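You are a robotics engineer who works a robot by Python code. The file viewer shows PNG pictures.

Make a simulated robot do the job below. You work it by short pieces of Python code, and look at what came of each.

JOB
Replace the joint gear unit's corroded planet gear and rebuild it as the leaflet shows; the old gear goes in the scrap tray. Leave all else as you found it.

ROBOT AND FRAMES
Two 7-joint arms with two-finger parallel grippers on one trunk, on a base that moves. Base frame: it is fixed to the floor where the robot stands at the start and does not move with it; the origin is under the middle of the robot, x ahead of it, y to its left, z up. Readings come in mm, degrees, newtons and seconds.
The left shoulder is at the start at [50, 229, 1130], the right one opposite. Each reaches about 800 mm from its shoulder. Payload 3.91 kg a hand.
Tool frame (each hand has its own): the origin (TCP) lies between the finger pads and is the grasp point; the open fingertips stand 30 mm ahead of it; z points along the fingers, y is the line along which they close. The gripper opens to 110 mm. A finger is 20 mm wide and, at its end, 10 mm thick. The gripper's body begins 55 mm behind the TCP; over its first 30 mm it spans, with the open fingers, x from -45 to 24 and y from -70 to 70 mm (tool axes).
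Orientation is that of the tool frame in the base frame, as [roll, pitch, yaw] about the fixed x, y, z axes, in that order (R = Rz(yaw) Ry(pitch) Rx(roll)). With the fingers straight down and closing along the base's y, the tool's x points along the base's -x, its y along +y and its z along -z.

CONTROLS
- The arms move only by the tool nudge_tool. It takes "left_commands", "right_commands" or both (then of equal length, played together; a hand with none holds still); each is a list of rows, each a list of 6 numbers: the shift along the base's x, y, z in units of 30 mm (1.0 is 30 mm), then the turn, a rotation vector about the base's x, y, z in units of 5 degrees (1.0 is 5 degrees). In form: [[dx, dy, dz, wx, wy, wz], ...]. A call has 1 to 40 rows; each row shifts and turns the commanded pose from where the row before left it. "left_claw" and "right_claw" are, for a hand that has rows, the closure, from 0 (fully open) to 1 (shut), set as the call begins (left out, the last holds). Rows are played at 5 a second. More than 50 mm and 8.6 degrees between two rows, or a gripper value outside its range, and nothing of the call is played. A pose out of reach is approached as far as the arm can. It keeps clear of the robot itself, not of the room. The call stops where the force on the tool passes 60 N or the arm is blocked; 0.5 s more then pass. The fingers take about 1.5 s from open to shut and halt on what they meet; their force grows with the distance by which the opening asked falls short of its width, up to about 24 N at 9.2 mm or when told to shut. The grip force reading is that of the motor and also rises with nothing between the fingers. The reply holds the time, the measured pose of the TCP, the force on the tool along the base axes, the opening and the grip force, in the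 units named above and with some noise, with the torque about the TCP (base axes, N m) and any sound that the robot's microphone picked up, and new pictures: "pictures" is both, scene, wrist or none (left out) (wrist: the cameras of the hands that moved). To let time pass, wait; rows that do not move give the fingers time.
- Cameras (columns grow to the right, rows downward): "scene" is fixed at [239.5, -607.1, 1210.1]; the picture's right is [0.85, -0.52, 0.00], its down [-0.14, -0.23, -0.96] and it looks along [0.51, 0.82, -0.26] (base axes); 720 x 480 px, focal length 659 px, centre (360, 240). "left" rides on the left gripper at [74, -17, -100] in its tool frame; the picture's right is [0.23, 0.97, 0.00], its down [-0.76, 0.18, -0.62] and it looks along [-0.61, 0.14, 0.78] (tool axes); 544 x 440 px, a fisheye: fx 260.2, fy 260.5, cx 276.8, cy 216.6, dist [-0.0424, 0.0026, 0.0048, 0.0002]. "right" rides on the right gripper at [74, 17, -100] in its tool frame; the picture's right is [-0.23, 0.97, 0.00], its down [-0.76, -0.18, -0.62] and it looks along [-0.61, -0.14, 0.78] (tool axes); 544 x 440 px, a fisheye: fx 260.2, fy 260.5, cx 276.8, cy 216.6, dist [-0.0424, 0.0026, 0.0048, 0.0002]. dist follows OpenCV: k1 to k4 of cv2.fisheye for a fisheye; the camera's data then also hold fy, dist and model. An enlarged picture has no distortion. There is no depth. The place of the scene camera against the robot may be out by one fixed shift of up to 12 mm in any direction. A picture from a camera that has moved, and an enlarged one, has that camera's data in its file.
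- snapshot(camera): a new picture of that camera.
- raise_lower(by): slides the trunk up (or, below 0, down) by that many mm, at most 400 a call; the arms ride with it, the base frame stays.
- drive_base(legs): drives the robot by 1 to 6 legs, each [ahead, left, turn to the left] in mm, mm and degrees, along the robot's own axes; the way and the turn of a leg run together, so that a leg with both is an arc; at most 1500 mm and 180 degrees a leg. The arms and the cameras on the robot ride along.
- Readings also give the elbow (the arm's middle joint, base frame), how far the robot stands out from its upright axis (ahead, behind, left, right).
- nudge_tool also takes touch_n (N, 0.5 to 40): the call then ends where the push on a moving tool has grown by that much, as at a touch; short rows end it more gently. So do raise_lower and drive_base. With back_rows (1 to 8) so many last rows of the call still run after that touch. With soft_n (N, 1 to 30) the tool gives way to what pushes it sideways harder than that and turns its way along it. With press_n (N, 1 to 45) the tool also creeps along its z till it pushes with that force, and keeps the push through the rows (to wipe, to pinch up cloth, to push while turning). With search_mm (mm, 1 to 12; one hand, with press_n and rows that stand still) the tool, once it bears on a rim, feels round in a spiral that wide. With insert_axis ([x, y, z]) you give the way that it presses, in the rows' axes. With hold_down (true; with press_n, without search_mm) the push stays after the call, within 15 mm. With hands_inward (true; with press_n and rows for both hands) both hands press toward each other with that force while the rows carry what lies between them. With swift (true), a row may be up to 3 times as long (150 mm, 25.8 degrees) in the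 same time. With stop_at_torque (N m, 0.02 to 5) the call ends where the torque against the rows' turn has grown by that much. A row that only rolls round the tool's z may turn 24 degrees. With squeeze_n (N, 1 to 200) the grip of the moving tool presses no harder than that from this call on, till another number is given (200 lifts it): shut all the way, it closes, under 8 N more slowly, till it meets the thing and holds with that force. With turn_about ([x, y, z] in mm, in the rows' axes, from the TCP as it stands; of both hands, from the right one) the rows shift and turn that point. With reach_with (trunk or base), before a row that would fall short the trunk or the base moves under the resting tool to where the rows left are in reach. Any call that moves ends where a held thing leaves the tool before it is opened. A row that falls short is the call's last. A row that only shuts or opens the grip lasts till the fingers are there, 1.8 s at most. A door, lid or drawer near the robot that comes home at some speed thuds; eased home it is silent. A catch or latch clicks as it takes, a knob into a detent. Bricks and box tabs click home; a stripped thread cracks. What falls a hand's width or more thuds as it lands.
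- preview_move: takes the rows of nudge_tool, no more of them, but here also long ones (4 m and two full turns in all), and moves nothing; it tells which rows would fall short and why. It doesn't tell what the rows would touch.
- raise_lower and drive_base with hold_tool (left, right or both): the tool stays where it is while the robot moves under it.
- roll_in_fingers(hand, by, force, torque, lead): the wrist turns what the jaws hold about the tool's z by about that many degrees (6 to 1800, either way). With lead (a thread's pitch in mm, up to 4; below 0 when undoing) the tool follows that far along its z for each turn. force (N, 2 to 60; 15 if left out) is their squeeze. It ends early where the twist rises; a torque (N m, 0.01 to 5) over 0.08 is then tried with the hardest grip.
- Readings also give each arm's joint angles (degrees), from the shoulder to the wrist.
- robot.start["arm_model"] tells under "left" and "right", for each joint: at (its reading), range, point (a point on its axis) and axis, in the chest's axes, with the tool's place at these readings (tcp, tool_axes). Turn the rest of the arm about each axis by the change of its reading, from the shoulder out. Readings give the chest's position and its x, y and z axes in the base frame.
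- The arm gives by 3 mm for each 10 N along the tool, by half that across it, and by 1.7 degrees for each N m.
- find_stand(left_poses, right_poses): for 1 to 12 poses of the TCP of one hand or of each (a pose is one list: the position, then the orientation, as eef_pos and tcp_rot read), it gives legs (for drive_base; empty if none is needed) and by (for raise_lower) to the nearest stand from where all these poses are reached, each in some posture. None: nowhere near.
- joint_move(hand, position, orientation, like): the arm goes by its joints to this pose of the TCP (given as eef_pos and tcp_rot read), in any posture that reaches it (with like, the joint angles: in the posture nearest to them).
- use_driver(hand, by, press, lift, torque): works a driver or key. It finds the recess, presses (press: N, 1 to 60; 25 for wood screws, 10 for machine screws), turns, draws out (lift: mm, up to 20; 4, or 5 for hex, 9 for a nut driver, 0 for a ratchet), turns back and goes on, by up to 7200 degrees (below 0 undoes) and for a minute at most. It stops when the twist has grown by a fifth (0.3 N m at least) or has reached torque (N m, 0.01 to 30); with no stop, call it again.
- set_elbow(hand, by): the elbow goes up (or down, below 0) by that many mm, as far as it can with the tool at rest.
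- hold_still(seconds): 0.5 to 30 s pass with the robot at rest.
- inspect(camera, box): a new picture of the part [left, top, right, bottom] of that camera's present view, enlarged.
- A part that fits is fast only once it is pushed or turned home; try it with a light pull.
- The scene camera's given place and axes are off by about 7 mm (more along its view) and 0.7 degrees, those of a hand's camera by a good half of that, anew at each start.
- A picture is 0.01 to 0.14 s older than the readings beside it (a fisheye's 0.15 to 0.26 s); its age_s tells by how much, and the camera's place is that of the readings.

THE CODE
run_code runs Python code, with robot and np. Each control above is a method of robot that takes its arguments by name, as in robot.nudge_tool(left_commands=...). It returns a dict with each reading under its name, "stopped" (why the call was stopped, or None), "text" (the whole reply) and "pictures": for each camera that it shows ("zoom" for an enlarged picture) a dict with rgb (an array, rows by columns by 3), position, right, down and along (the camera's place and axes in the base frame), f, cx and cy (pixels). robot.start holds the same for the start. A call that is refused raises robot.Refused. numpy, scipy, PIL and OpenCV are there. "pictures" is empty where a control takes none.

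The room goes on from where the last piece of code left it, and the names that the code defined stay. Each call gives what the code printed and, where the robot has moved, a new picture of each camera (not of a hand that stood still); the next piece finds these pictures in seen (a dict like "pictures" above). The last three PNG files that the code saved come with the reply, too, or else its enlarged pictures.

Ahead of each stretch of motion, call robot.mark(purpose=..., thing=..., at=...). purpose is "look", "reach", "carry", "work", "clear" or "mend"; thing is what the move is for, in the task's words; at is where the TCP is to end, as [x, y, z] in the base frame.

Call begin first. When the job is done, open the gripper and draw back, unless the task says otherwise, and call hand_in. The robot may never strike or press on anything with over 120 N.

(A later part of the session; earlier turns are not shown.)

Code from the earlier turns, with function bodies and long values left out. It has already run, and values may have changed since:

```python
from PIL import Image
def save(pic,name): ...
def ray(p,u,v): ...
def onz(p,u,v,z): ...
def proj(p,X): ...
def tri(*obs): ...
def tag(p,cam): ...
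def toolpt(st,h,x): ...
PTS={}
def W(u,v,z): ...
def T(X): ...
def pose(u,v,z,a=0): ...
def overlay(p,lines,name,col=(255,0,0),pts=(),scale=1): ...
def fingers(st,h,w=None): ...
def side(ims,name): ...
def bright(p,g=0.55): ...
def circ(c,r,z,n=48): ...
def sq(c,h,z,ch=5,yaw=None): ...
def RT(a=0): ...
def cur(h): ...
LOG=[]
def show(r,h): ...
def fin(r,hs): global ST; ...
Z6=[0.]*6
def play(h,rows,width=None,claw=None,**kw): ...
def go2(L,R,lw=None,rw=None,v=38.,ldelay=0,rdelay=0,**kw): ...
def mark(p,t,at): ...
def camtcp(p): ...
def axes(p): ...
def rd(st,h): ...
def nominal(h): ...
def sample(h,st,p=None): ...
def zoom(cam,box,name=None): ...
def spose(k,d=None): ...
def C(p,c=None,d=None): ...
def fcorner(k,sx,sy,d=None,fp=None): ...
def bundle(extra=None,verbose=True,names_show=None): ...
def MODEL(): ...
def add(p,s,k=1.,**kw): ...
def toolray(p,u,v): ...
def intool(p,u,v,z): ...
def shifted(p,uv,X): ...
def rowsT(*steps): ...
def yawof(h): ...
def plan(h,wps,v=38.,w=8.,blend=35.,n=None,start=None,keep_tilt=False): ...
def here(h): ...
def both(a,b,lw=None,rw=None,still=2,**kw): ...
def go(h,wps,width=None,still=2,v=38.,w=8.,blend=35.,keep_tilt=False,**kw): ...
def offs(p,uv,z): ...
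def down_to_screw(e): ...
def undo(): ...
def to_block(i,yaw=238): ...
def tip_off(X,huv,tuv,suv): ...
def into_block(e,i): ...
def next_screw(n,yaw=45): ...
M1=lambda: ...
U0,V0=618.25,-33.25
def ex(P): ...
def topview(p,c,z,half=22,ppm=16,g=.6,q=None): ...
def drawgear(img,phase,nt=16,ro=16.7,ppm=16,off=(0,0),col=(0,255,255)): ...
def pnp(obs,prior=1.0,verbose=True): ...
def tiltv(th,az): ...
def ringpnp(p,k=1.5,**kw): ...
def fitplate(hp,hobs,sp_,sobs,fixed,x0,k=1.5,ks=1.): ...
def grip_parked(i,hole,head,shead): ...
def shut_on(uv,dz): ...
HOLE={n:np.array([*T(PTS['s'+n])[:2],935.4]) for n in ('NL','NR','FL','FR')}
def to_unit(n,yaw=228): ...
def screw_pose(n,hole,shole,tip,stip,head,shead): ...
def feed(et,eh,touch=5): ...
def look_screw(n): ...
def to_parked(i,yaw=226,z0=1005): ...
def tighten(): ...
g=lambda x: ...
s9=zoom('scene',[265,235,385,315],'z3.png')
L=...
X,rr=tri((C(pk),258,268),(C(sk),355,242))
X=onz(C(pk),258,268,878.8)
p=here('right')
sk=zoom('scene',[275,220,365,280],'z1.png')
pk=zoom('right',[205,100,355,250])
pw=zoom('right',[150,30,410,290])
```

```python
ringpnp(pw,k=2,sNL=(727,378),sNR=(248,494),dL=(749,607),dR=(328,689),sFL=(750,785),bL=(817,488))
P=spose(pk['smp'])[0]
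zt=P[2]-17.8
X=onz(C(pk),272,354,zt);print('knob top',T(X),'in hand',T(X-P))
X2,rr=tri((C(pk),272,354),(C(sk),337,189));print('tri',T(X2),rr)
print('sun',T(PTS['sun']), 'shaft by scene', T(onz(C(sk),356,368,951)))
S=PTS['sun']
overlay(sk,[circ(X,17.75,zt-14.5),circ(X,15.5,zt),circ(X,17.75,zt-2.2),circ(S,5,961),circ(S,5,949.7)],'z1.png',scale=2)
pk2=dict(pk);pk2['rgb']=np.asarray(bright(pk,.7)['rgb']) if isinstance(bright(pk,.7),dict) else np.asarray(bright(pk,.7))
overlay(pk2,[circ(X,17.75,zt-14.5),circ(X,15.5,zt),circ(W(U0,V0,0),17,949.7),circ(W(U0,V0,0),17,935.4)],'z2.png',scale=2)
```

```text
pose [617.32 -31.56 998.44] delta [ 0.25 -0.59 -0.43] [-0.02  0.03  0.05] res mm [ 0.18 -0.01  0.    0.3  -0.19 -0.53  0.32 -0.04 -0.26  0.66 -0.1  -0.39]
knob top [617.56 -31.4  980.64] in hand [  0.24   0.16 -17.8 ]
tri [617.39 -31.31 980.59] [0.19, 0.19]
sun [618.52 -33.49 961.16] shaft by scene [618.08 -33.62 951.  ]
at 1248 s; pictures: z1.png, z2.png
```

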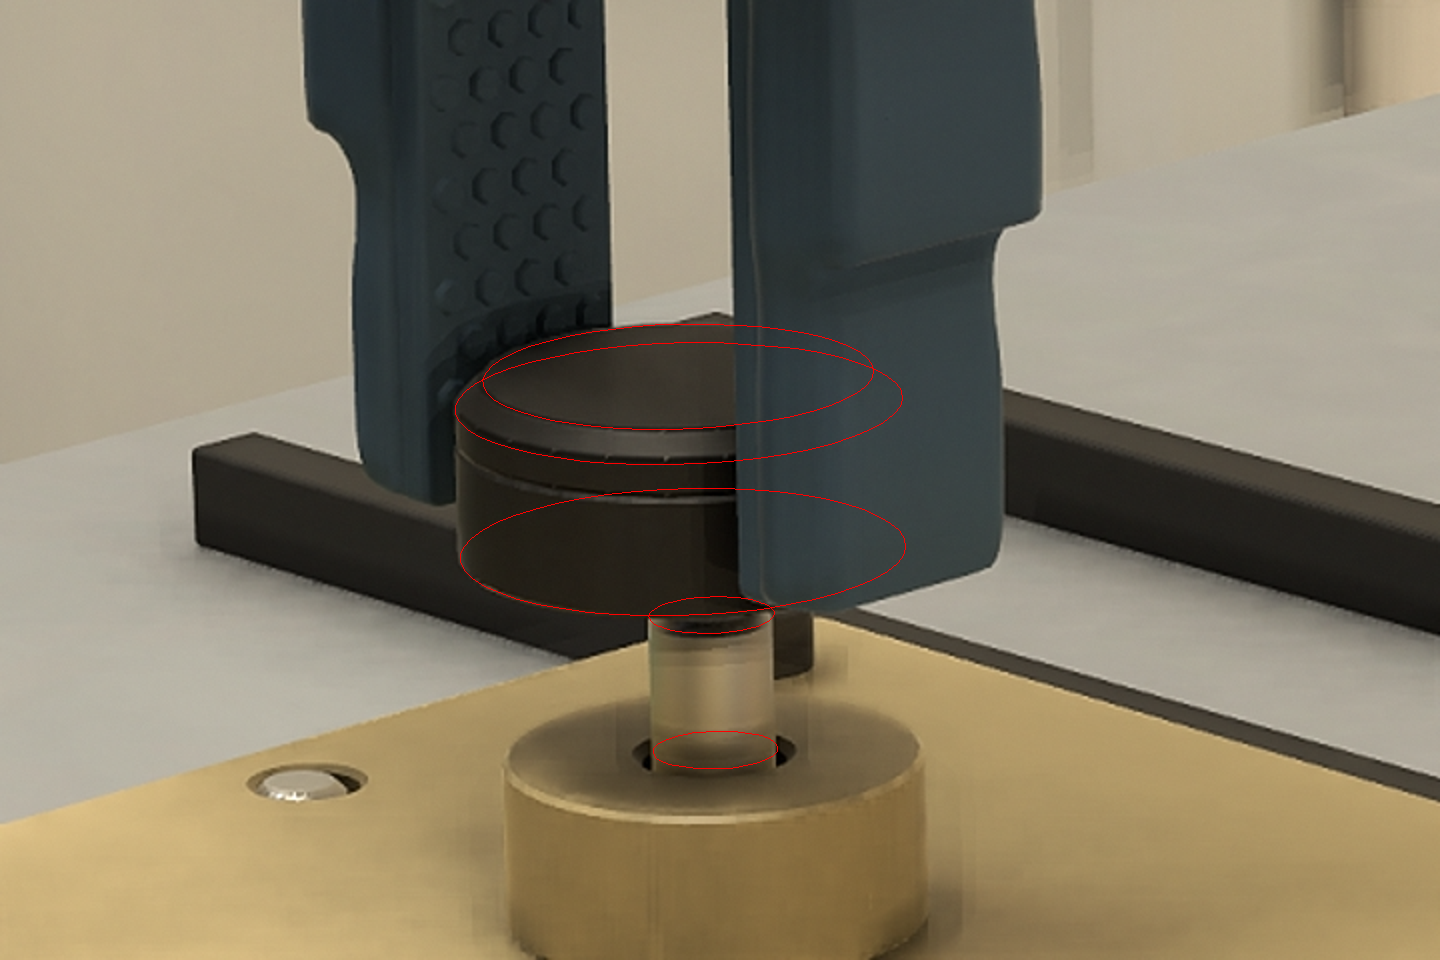

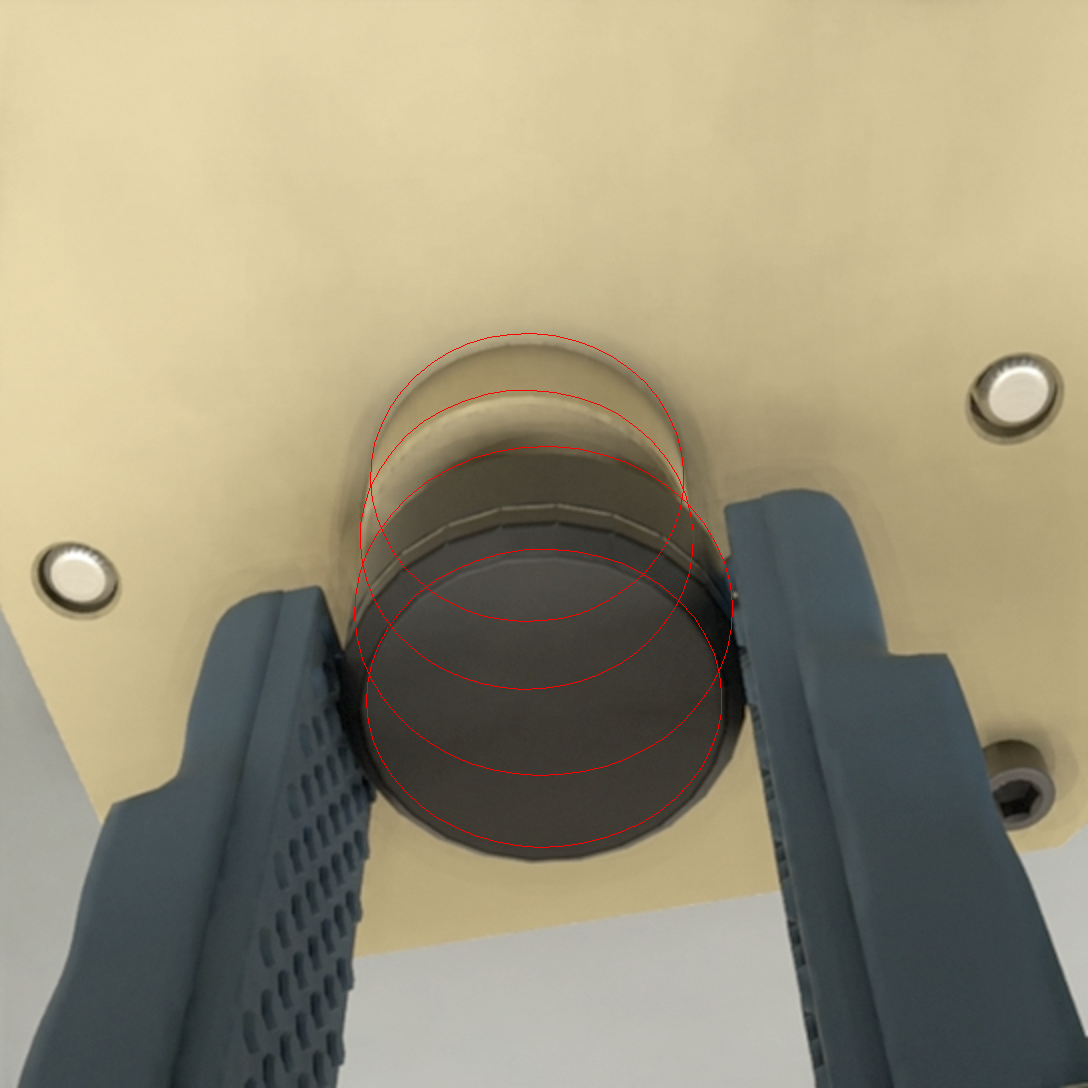

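```python
mark('carry','knob',W(U0,V0,985.5))
r=play('right',rowsT((.6,-2.0,-2.5,2),(0,0,0,1),(0,0,-13,9)),touch_n=5)
sk=zoom('scene',[275,220,365,280],'z1.png')
pk=zoom('right',[205,100,355,250]);save(bright(pk,.8),'z2.png')
```

```text
R t=1250.9 uvz=[619.12 -35.43 985.7 ] yaw=0.1 lean=[-0.3 -0. ] F=[0.58 0.68 2.2 ] M=[ 0.01  0.03 -0.04] w=35.1 g=23.7 stop=None
   > right joints allow a turn about the tool's z of: [270.0, -80.0]
at 1251 s; pictures: scene, right, z1.png, z2.png
```

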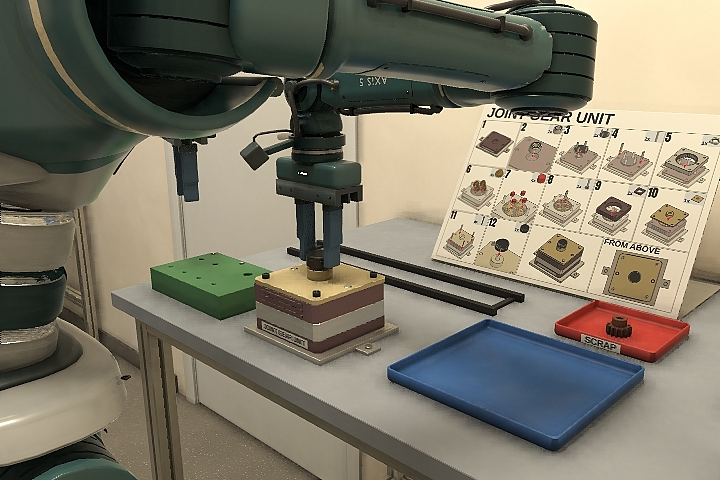

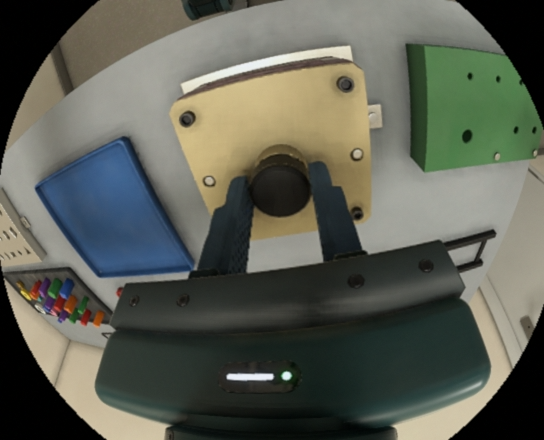

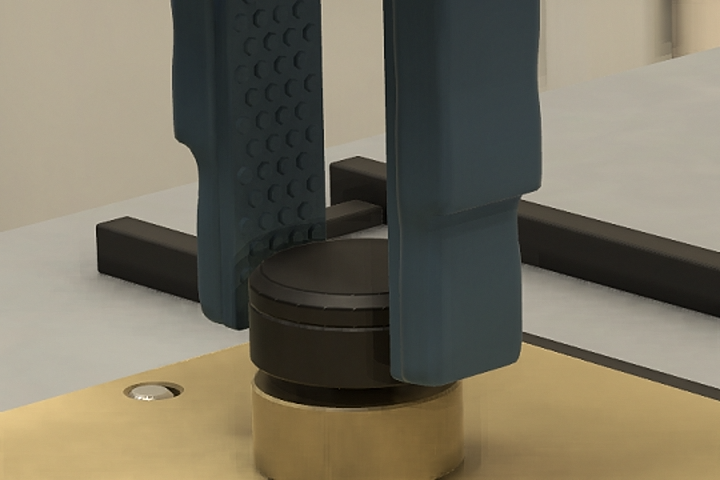

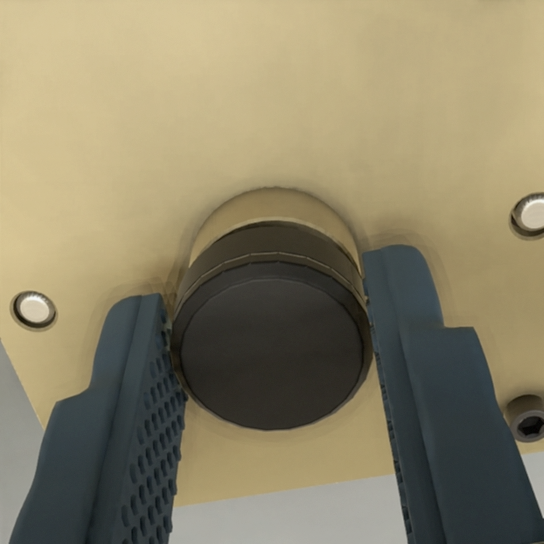

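```python
mark('work','knob',W(U0,V0,984.5))
r=play('right',[Z6]*8,press_n=20)
sk=zoom('scene',[275,220,365,280])
S=PTS['knob']
overlay(sk,[circ(S,15.5,967.3),circ(S,17.75,967.3-14.5)],'z1.png',scale=2)
print([ (i,x['time'],[l for l in x['text'].split('\n') if 'sound' in l or 'snap' in l]) for i,x in enumerate(LOG) if 'snap' in x['text'] or 'sound' in x['text']])
```

```text
R t=1252.7 uvz=[618.83 -33.71 983.2 ] yaw=0.2 lean=[0.1 0.4] F=[-1.67 -0.1  19.5 ] M=[-0.03  0.02  0.  ] w=35.4 g=23.6 stop=None
   > left_mean force: [-0.04, -0.06, 0.21]
   > right_mean force: [-0.8, -0.4, 16.4]
   > right joints allow a turn about the tool's z of: [270.0, -80.0]
   > heard: snap
[(85, 604.1, ['heard: snap']), (144, 1252.7, ['heard: snap'])]
at 1253 s; pictures: scene, right, z1.png
```

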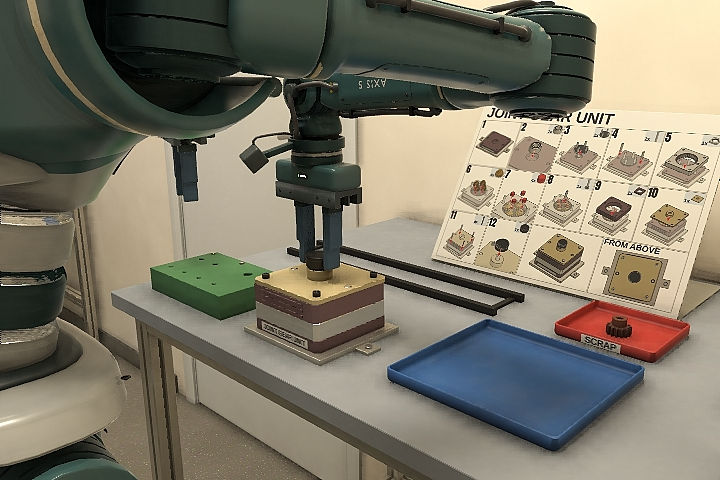

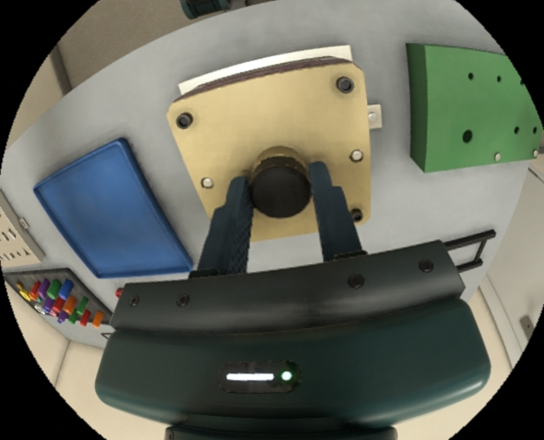

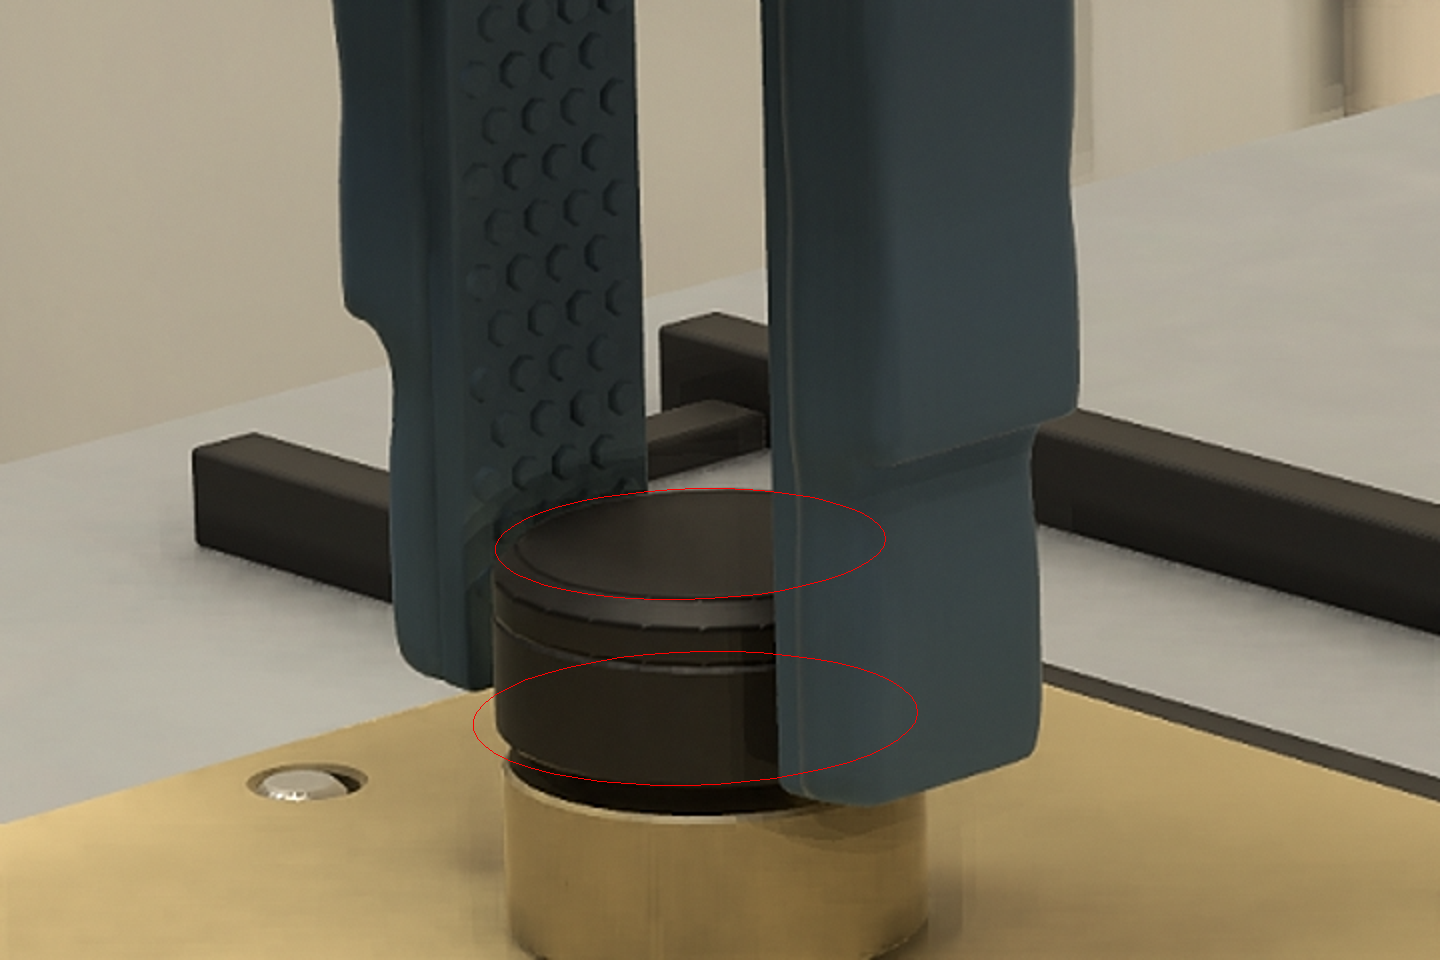

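```python
mark('work','knob',W(U0,V0,988))
r=play('right',rowsT((0,0,6.5,3),(0,0,4,3))+[Z6]*4)
sk=zoom('scene',[275,220,365,280])
overlay(sk,[circ(PTS['sun'],15.5,967.3),circ(PTS['sun'],17.75,967.3-14.5)],'z1.png',scale=2)
for i in range(0,8): 
    x=LOG[i];print(i,x['time'],T(x['right_eef_pos']),x['right_wrist_force'],x.get('right_mean force'),x['right_width'],x['stopped'])
```

```text
R t=1254.8 uvz=[617.83 -35.21 983.5 ] yaw=0.0 lean=[-0.3  0.1] F=[ 0.9   1.94 -1.9 ] M=[ 0.14 -0.02 -0.03] w=34.9 g=24.2 stop=None
   > left_mean force: [0.19, 0.19, 0.31]
   > right_mean force: [-0.27, 1.64, -1.05]
   > right joints allow a turn about the tool's z of: [270.0, -80.0]
0 3.8 [ 621.23  -33.17 1009.2 ] [-0.4, -0.1, -0.4] None 55.8 None
1 5.1 [618.87 -31.87 982.5 ] [0.4, -0.9, 0.1] None 55.8 None
2 5.8 [618.85 -31.96 982.6 ] [0.1, 0.1, -0.1] [0.04, 0.17, 0.37] 35.1 None
3 7.7 [ 617.76  -33.44 1007.8 ] [0.3, -0.3, -3.0] None 35.1 None
4 10.0 [ 616.59  -31.5  1027.6 ] [-0.6, -1.2, 0.1] None 35.1 None
5 12.7 [ 660.88 -257.32  902.4 ] [0.1, 0.6, -0.1] None 35.1 None
6 14.3 [ 657.17 -254.85  895.4 ] [-0.2, 0.1, 0.1] None 35.1 stopped in row 6 (right hand): the force on the tool changed by as much as was asked; the commanded pose now lies on the row's line, as far along as the tool got
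7 14.9 [ 657.19 -254.76  895.3 ] [-0.1, 0.3, -0.3] [-0.17, -0.18, 0.18] 54.1 None
at 1255 s; pictures: scene, z1.png
```

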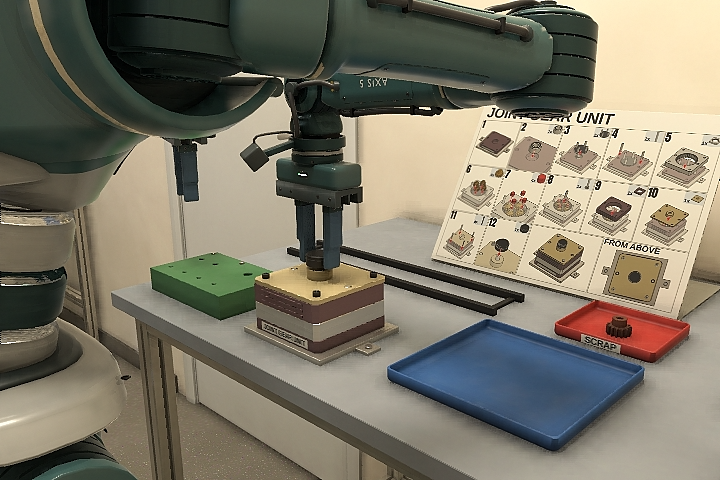

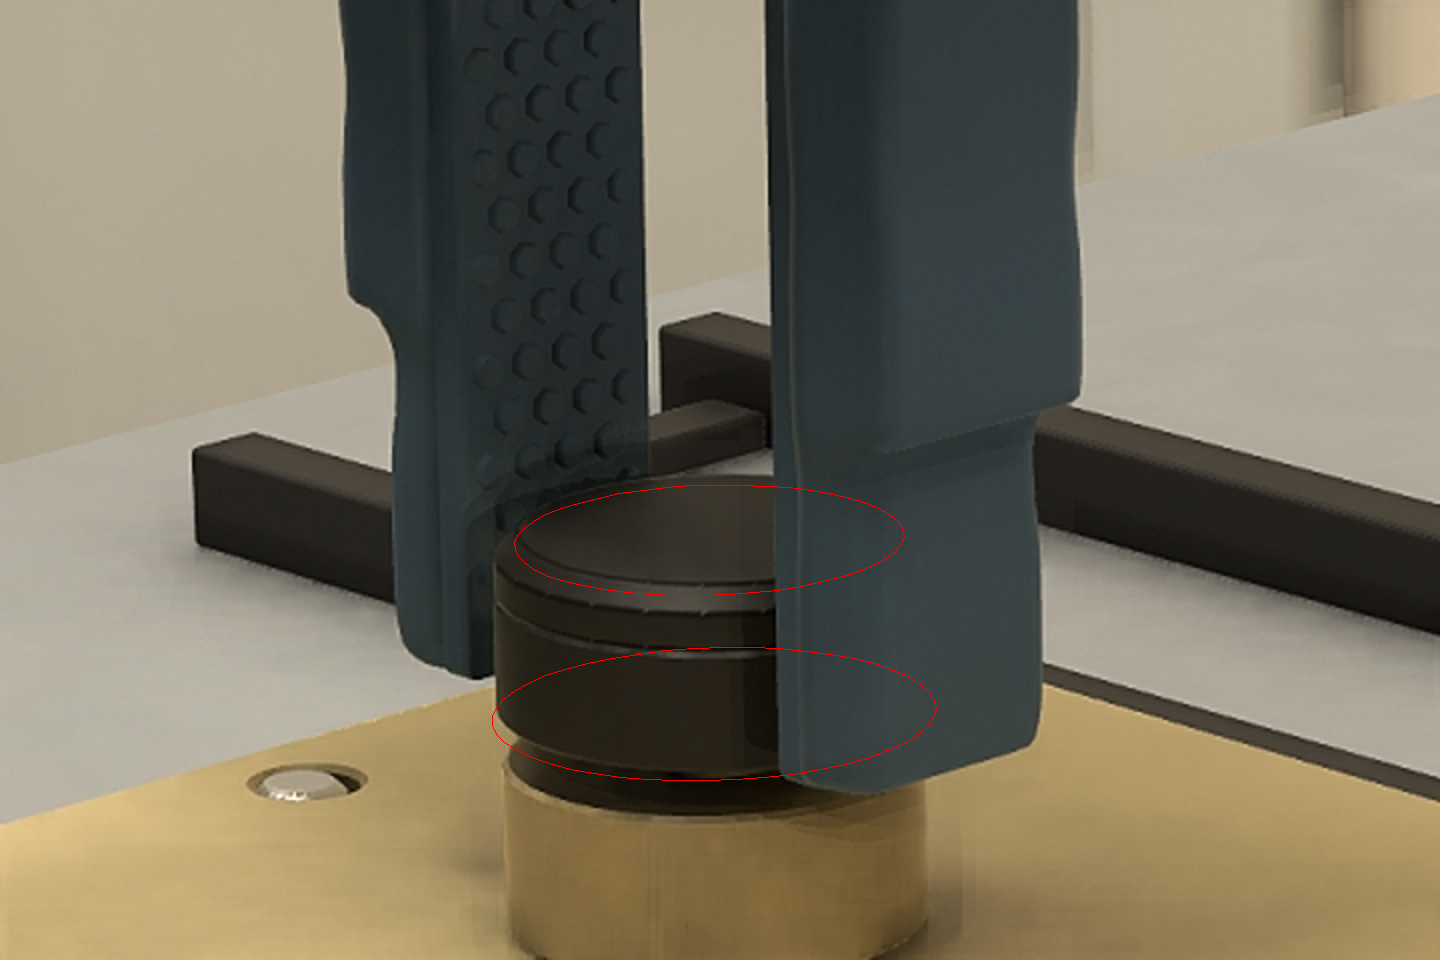

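```python
mark('work','knob',W(U0,V0,983))
r=play('right',rowsT((0,.6,-4,3)),touch_n=5)
p=here('right')
mark('clear','knob',W(560,-240,1060))
rows=[Z6]*3+plan('right',[(p[0],p[1],1045),(560,-240,1060,0)],v=32)+[Z6]*2
print(robot.preview_move(right_commands=rows)['text'][:80])
r=play('right',rows,width=80)
sk=zoom('scene',[275,220,365,280])
overlay(sk,[circ(PTS['sun'],15.5,967.3),circ(PTS['sun'],17.75,967.3-14.5)],'z1.png',scale=2)
sE=zoom('scene',[235,235,415,370]);Image.fromarray(sE['rgb']).resize((1280,int(1280*sE['rgb'].shape[0]/sE['rgb'].shape[1])),Image.BICUBIC).save('z2.png')
zoom('scene',[430,95,720,370],'z3.png')
```

```text
R t=1256.2 uvz=[617.78 -34.17 982.8 ] yaw=0.1 lean=[-0.3 -0. ] F=[-0.12 -0.49  0.1 ] M=[-0.01  0.01 -0.04] w=34.9 g=24.4 stop=stopped in row 3 (right hand): the force on the tool changed by as much as was asked; the commanded pose now lies on the row's line, as far along as the tool got
   > right joints allow a turn about the tool's z of: [270.0, -80.0]
   > stopped in row 3 (right hand): the force on the tool changed by as much as was asked; the commanded pose now lies on the row's line, as far along as the tool got
every row is in reach
R t=1260.1 uvz=[ 561.23 -241.14 1060.1 ] yaw=0.1 lean=[-0.2  0.1] F=[-0.32  0.8   0.2 ] M=[-0.01  0.    0.  ] w=79.6 g=0.0 stop=None
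   > left_mean force: [-0.33, 0.16, -0.15]
   > right_mean force: [0.08, -0.59, 0.54]
   > right joints allow a turn about the tool's z of: [280.0, -60.0]
at 1260 s; pictures: scene, right, z1.png, z2.png, z3.png
```

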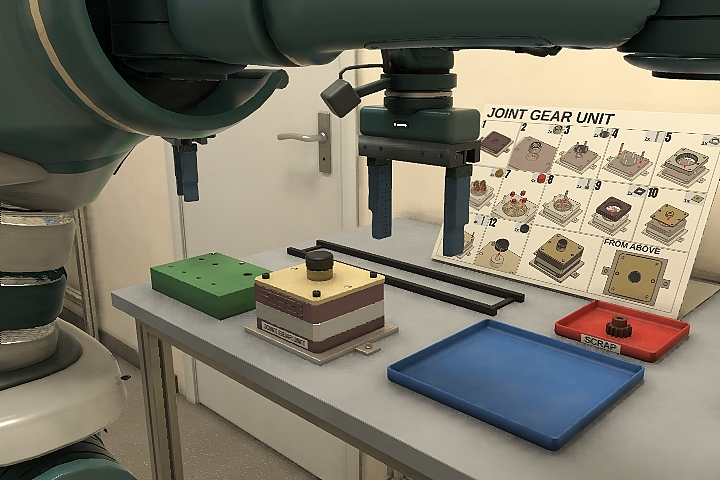

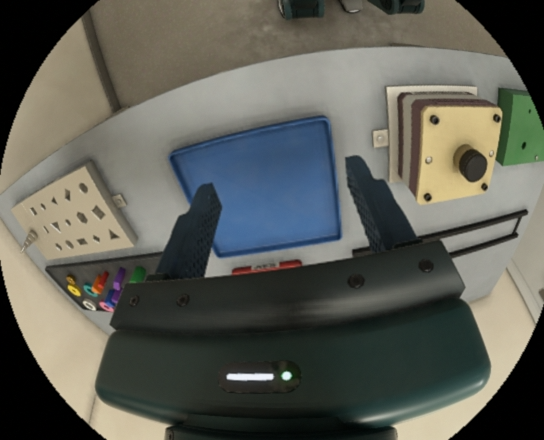

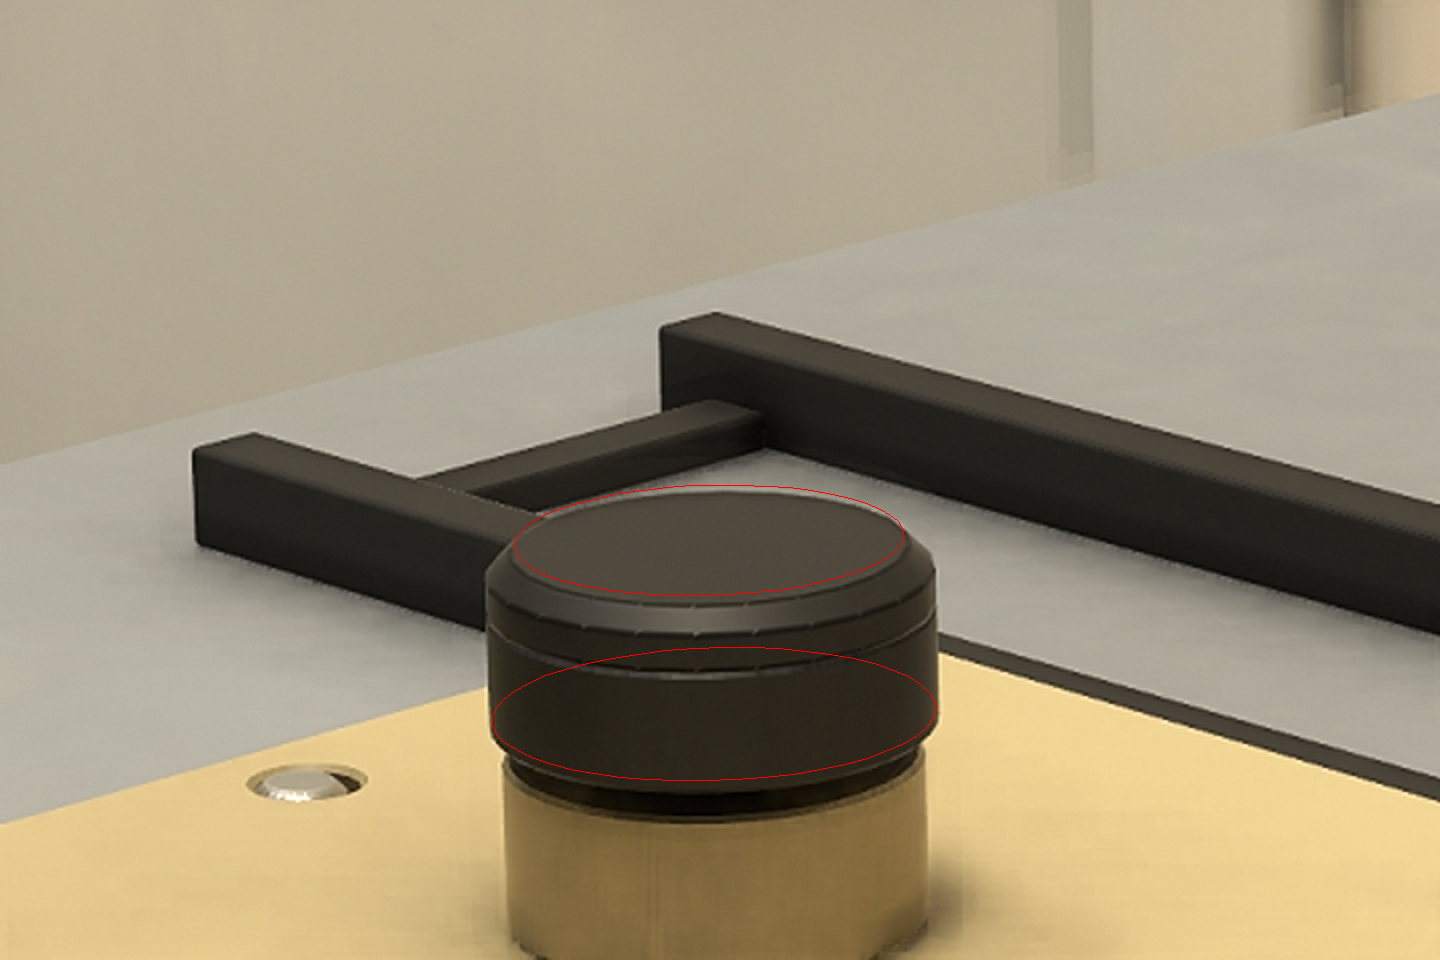

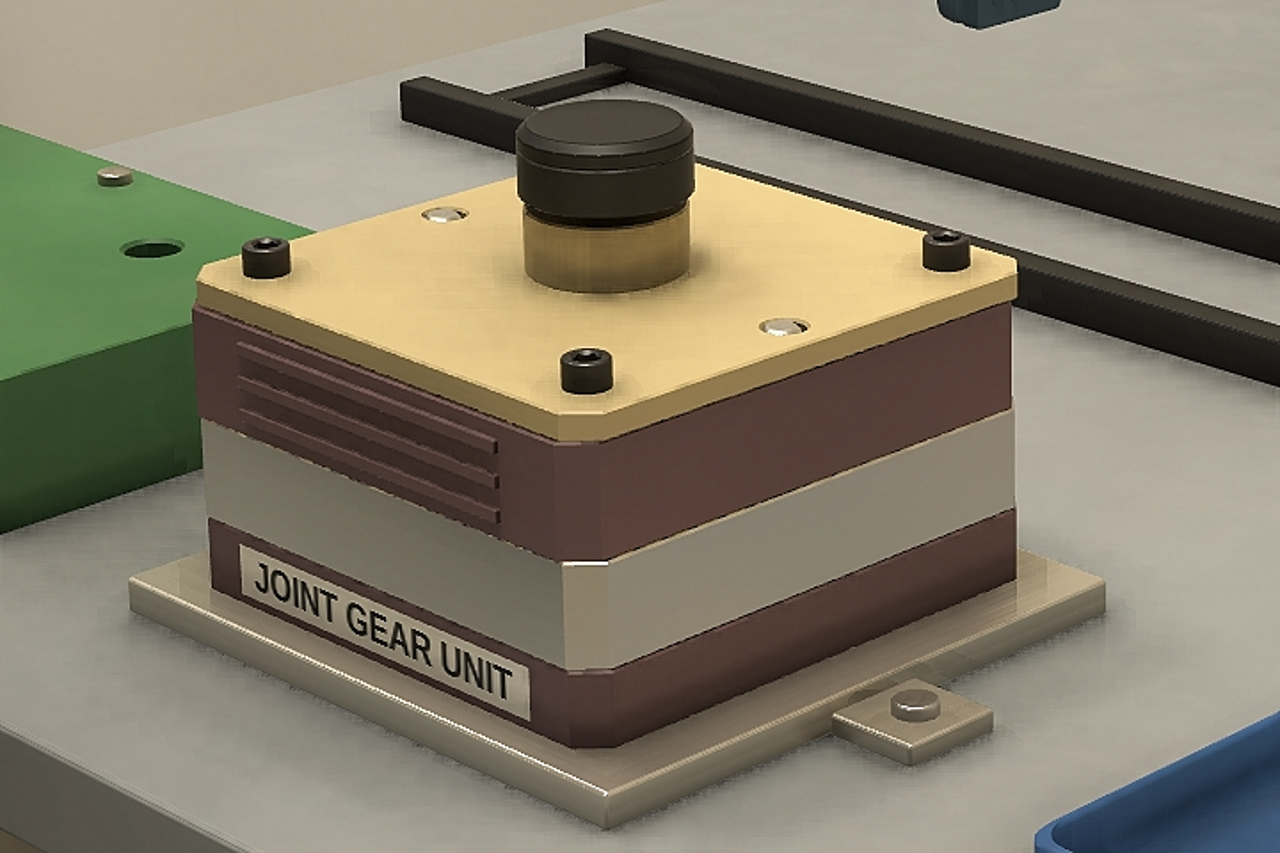

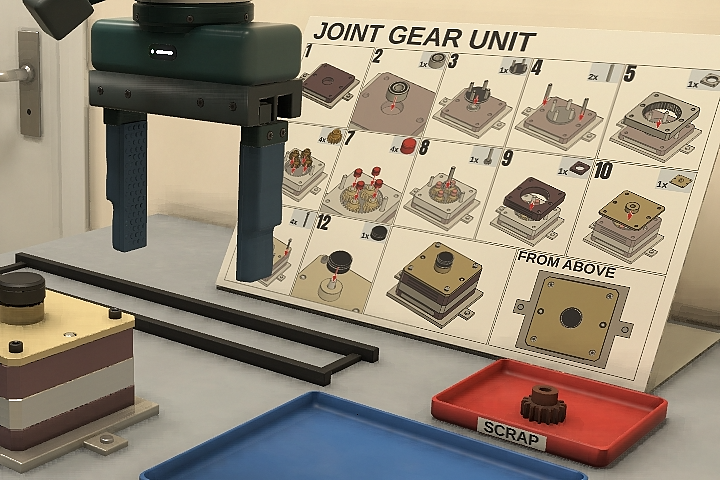

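```python
now=robot.snapshot(camera='scene')['pictures']['scene']['rgb']
st=robot.start['pictures']['scene']['rgb']
Image.fromarray(np.vstack([st[200:470,100:720],now[200:470,100:720]])).resize((1240,1080),Image.BICUBIC).save('z1.png')
a=now[235:370,235:415].astype(float);b=st[235:370,235:415].astype(float)
ov=np.dstack([g(a),g(b),g(b)]).clip(0,255).astype(np.uint8)
Image.fromarray(ov).resize((1080,810),Image.BICUBIC).save('z2.png')
zoom('right',[385,85,525,215],'z3.png')
```

```text
at 1260 s; pictures: z1.png, z2.png, z3.png
```

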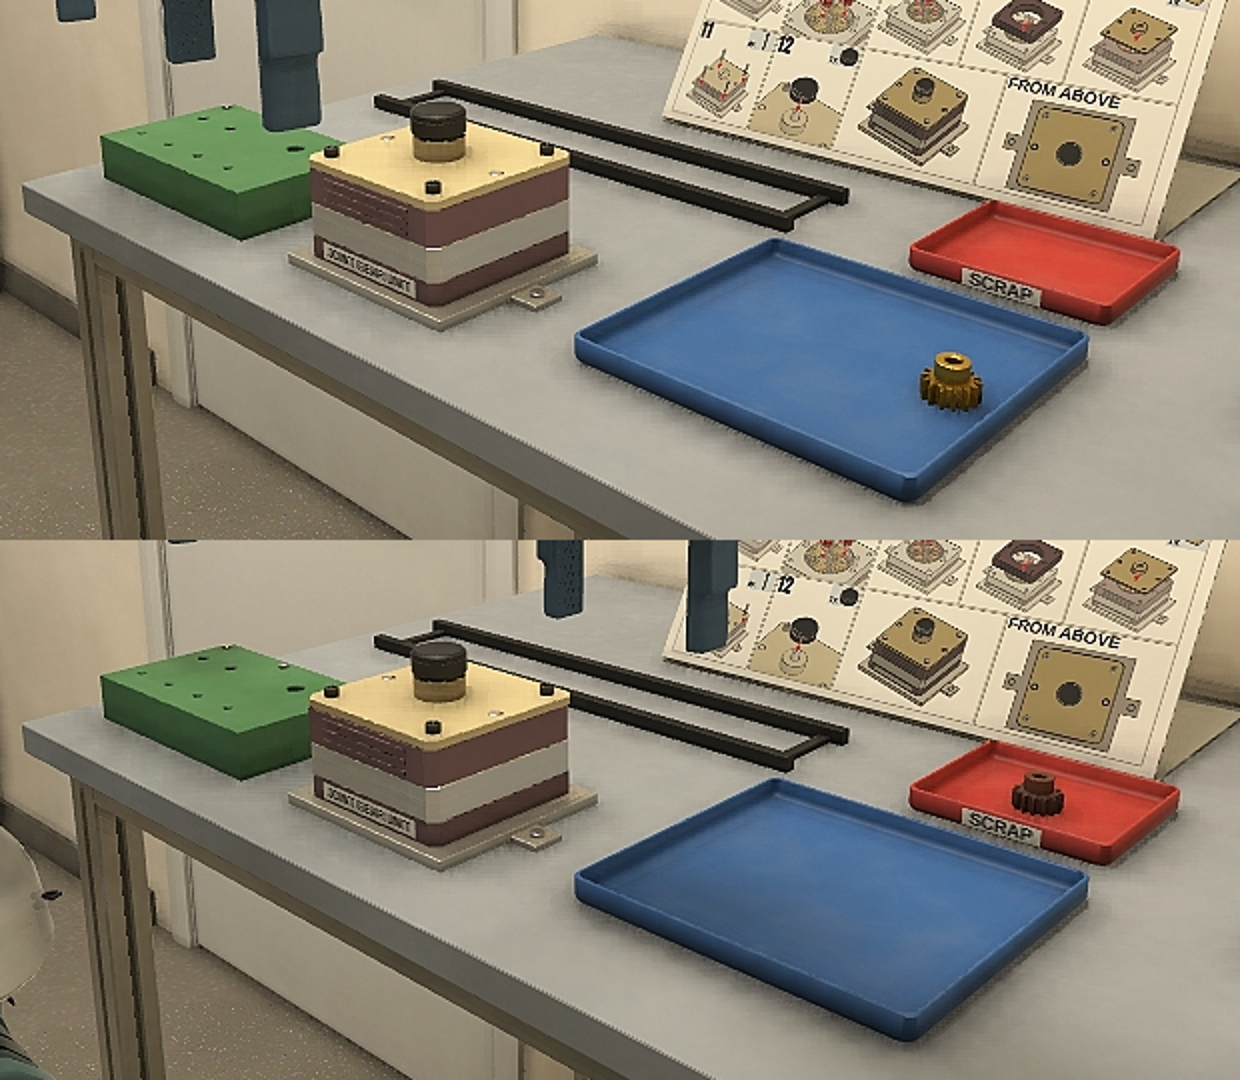

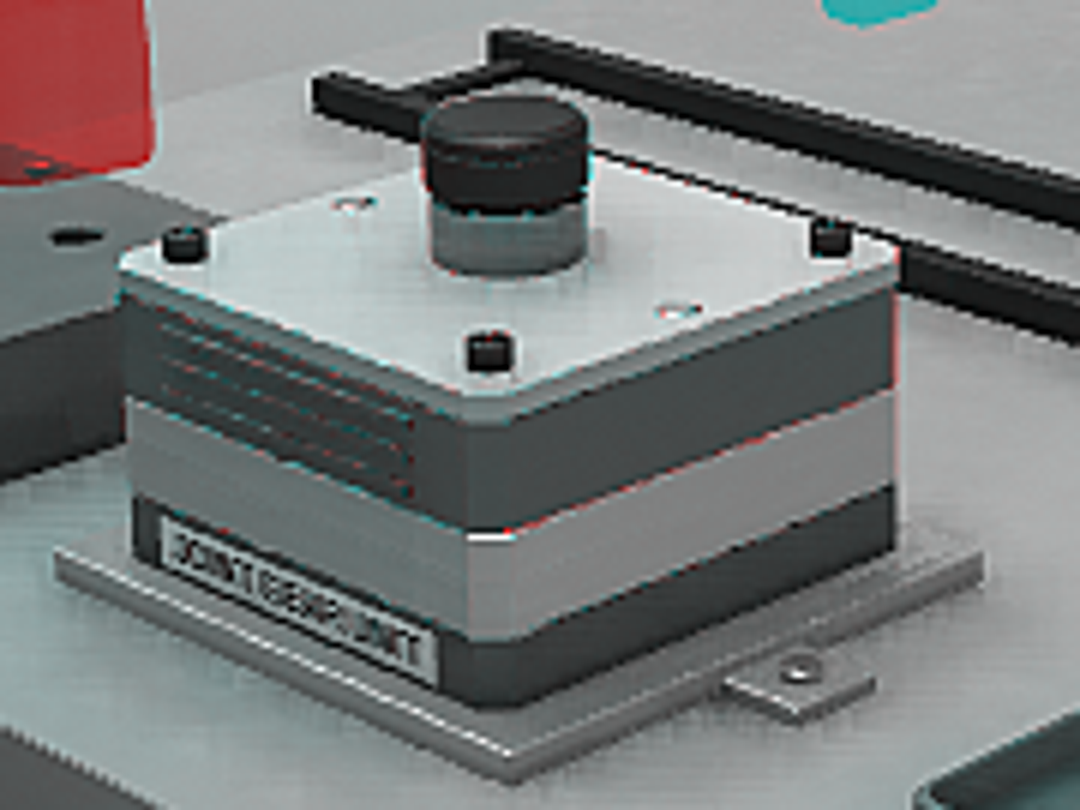

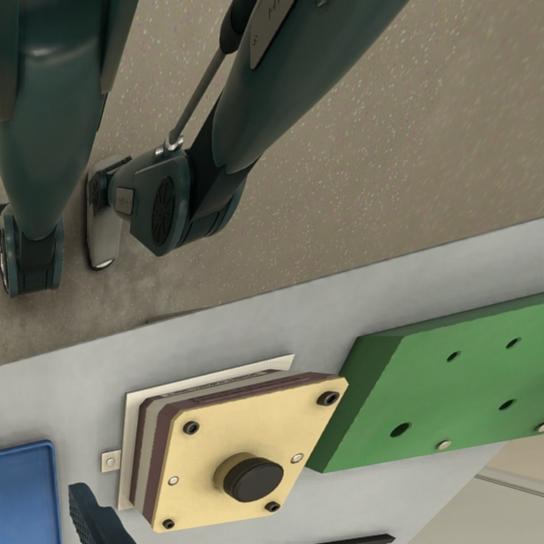

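Request:
hand_in()

```text
Handed in.
```

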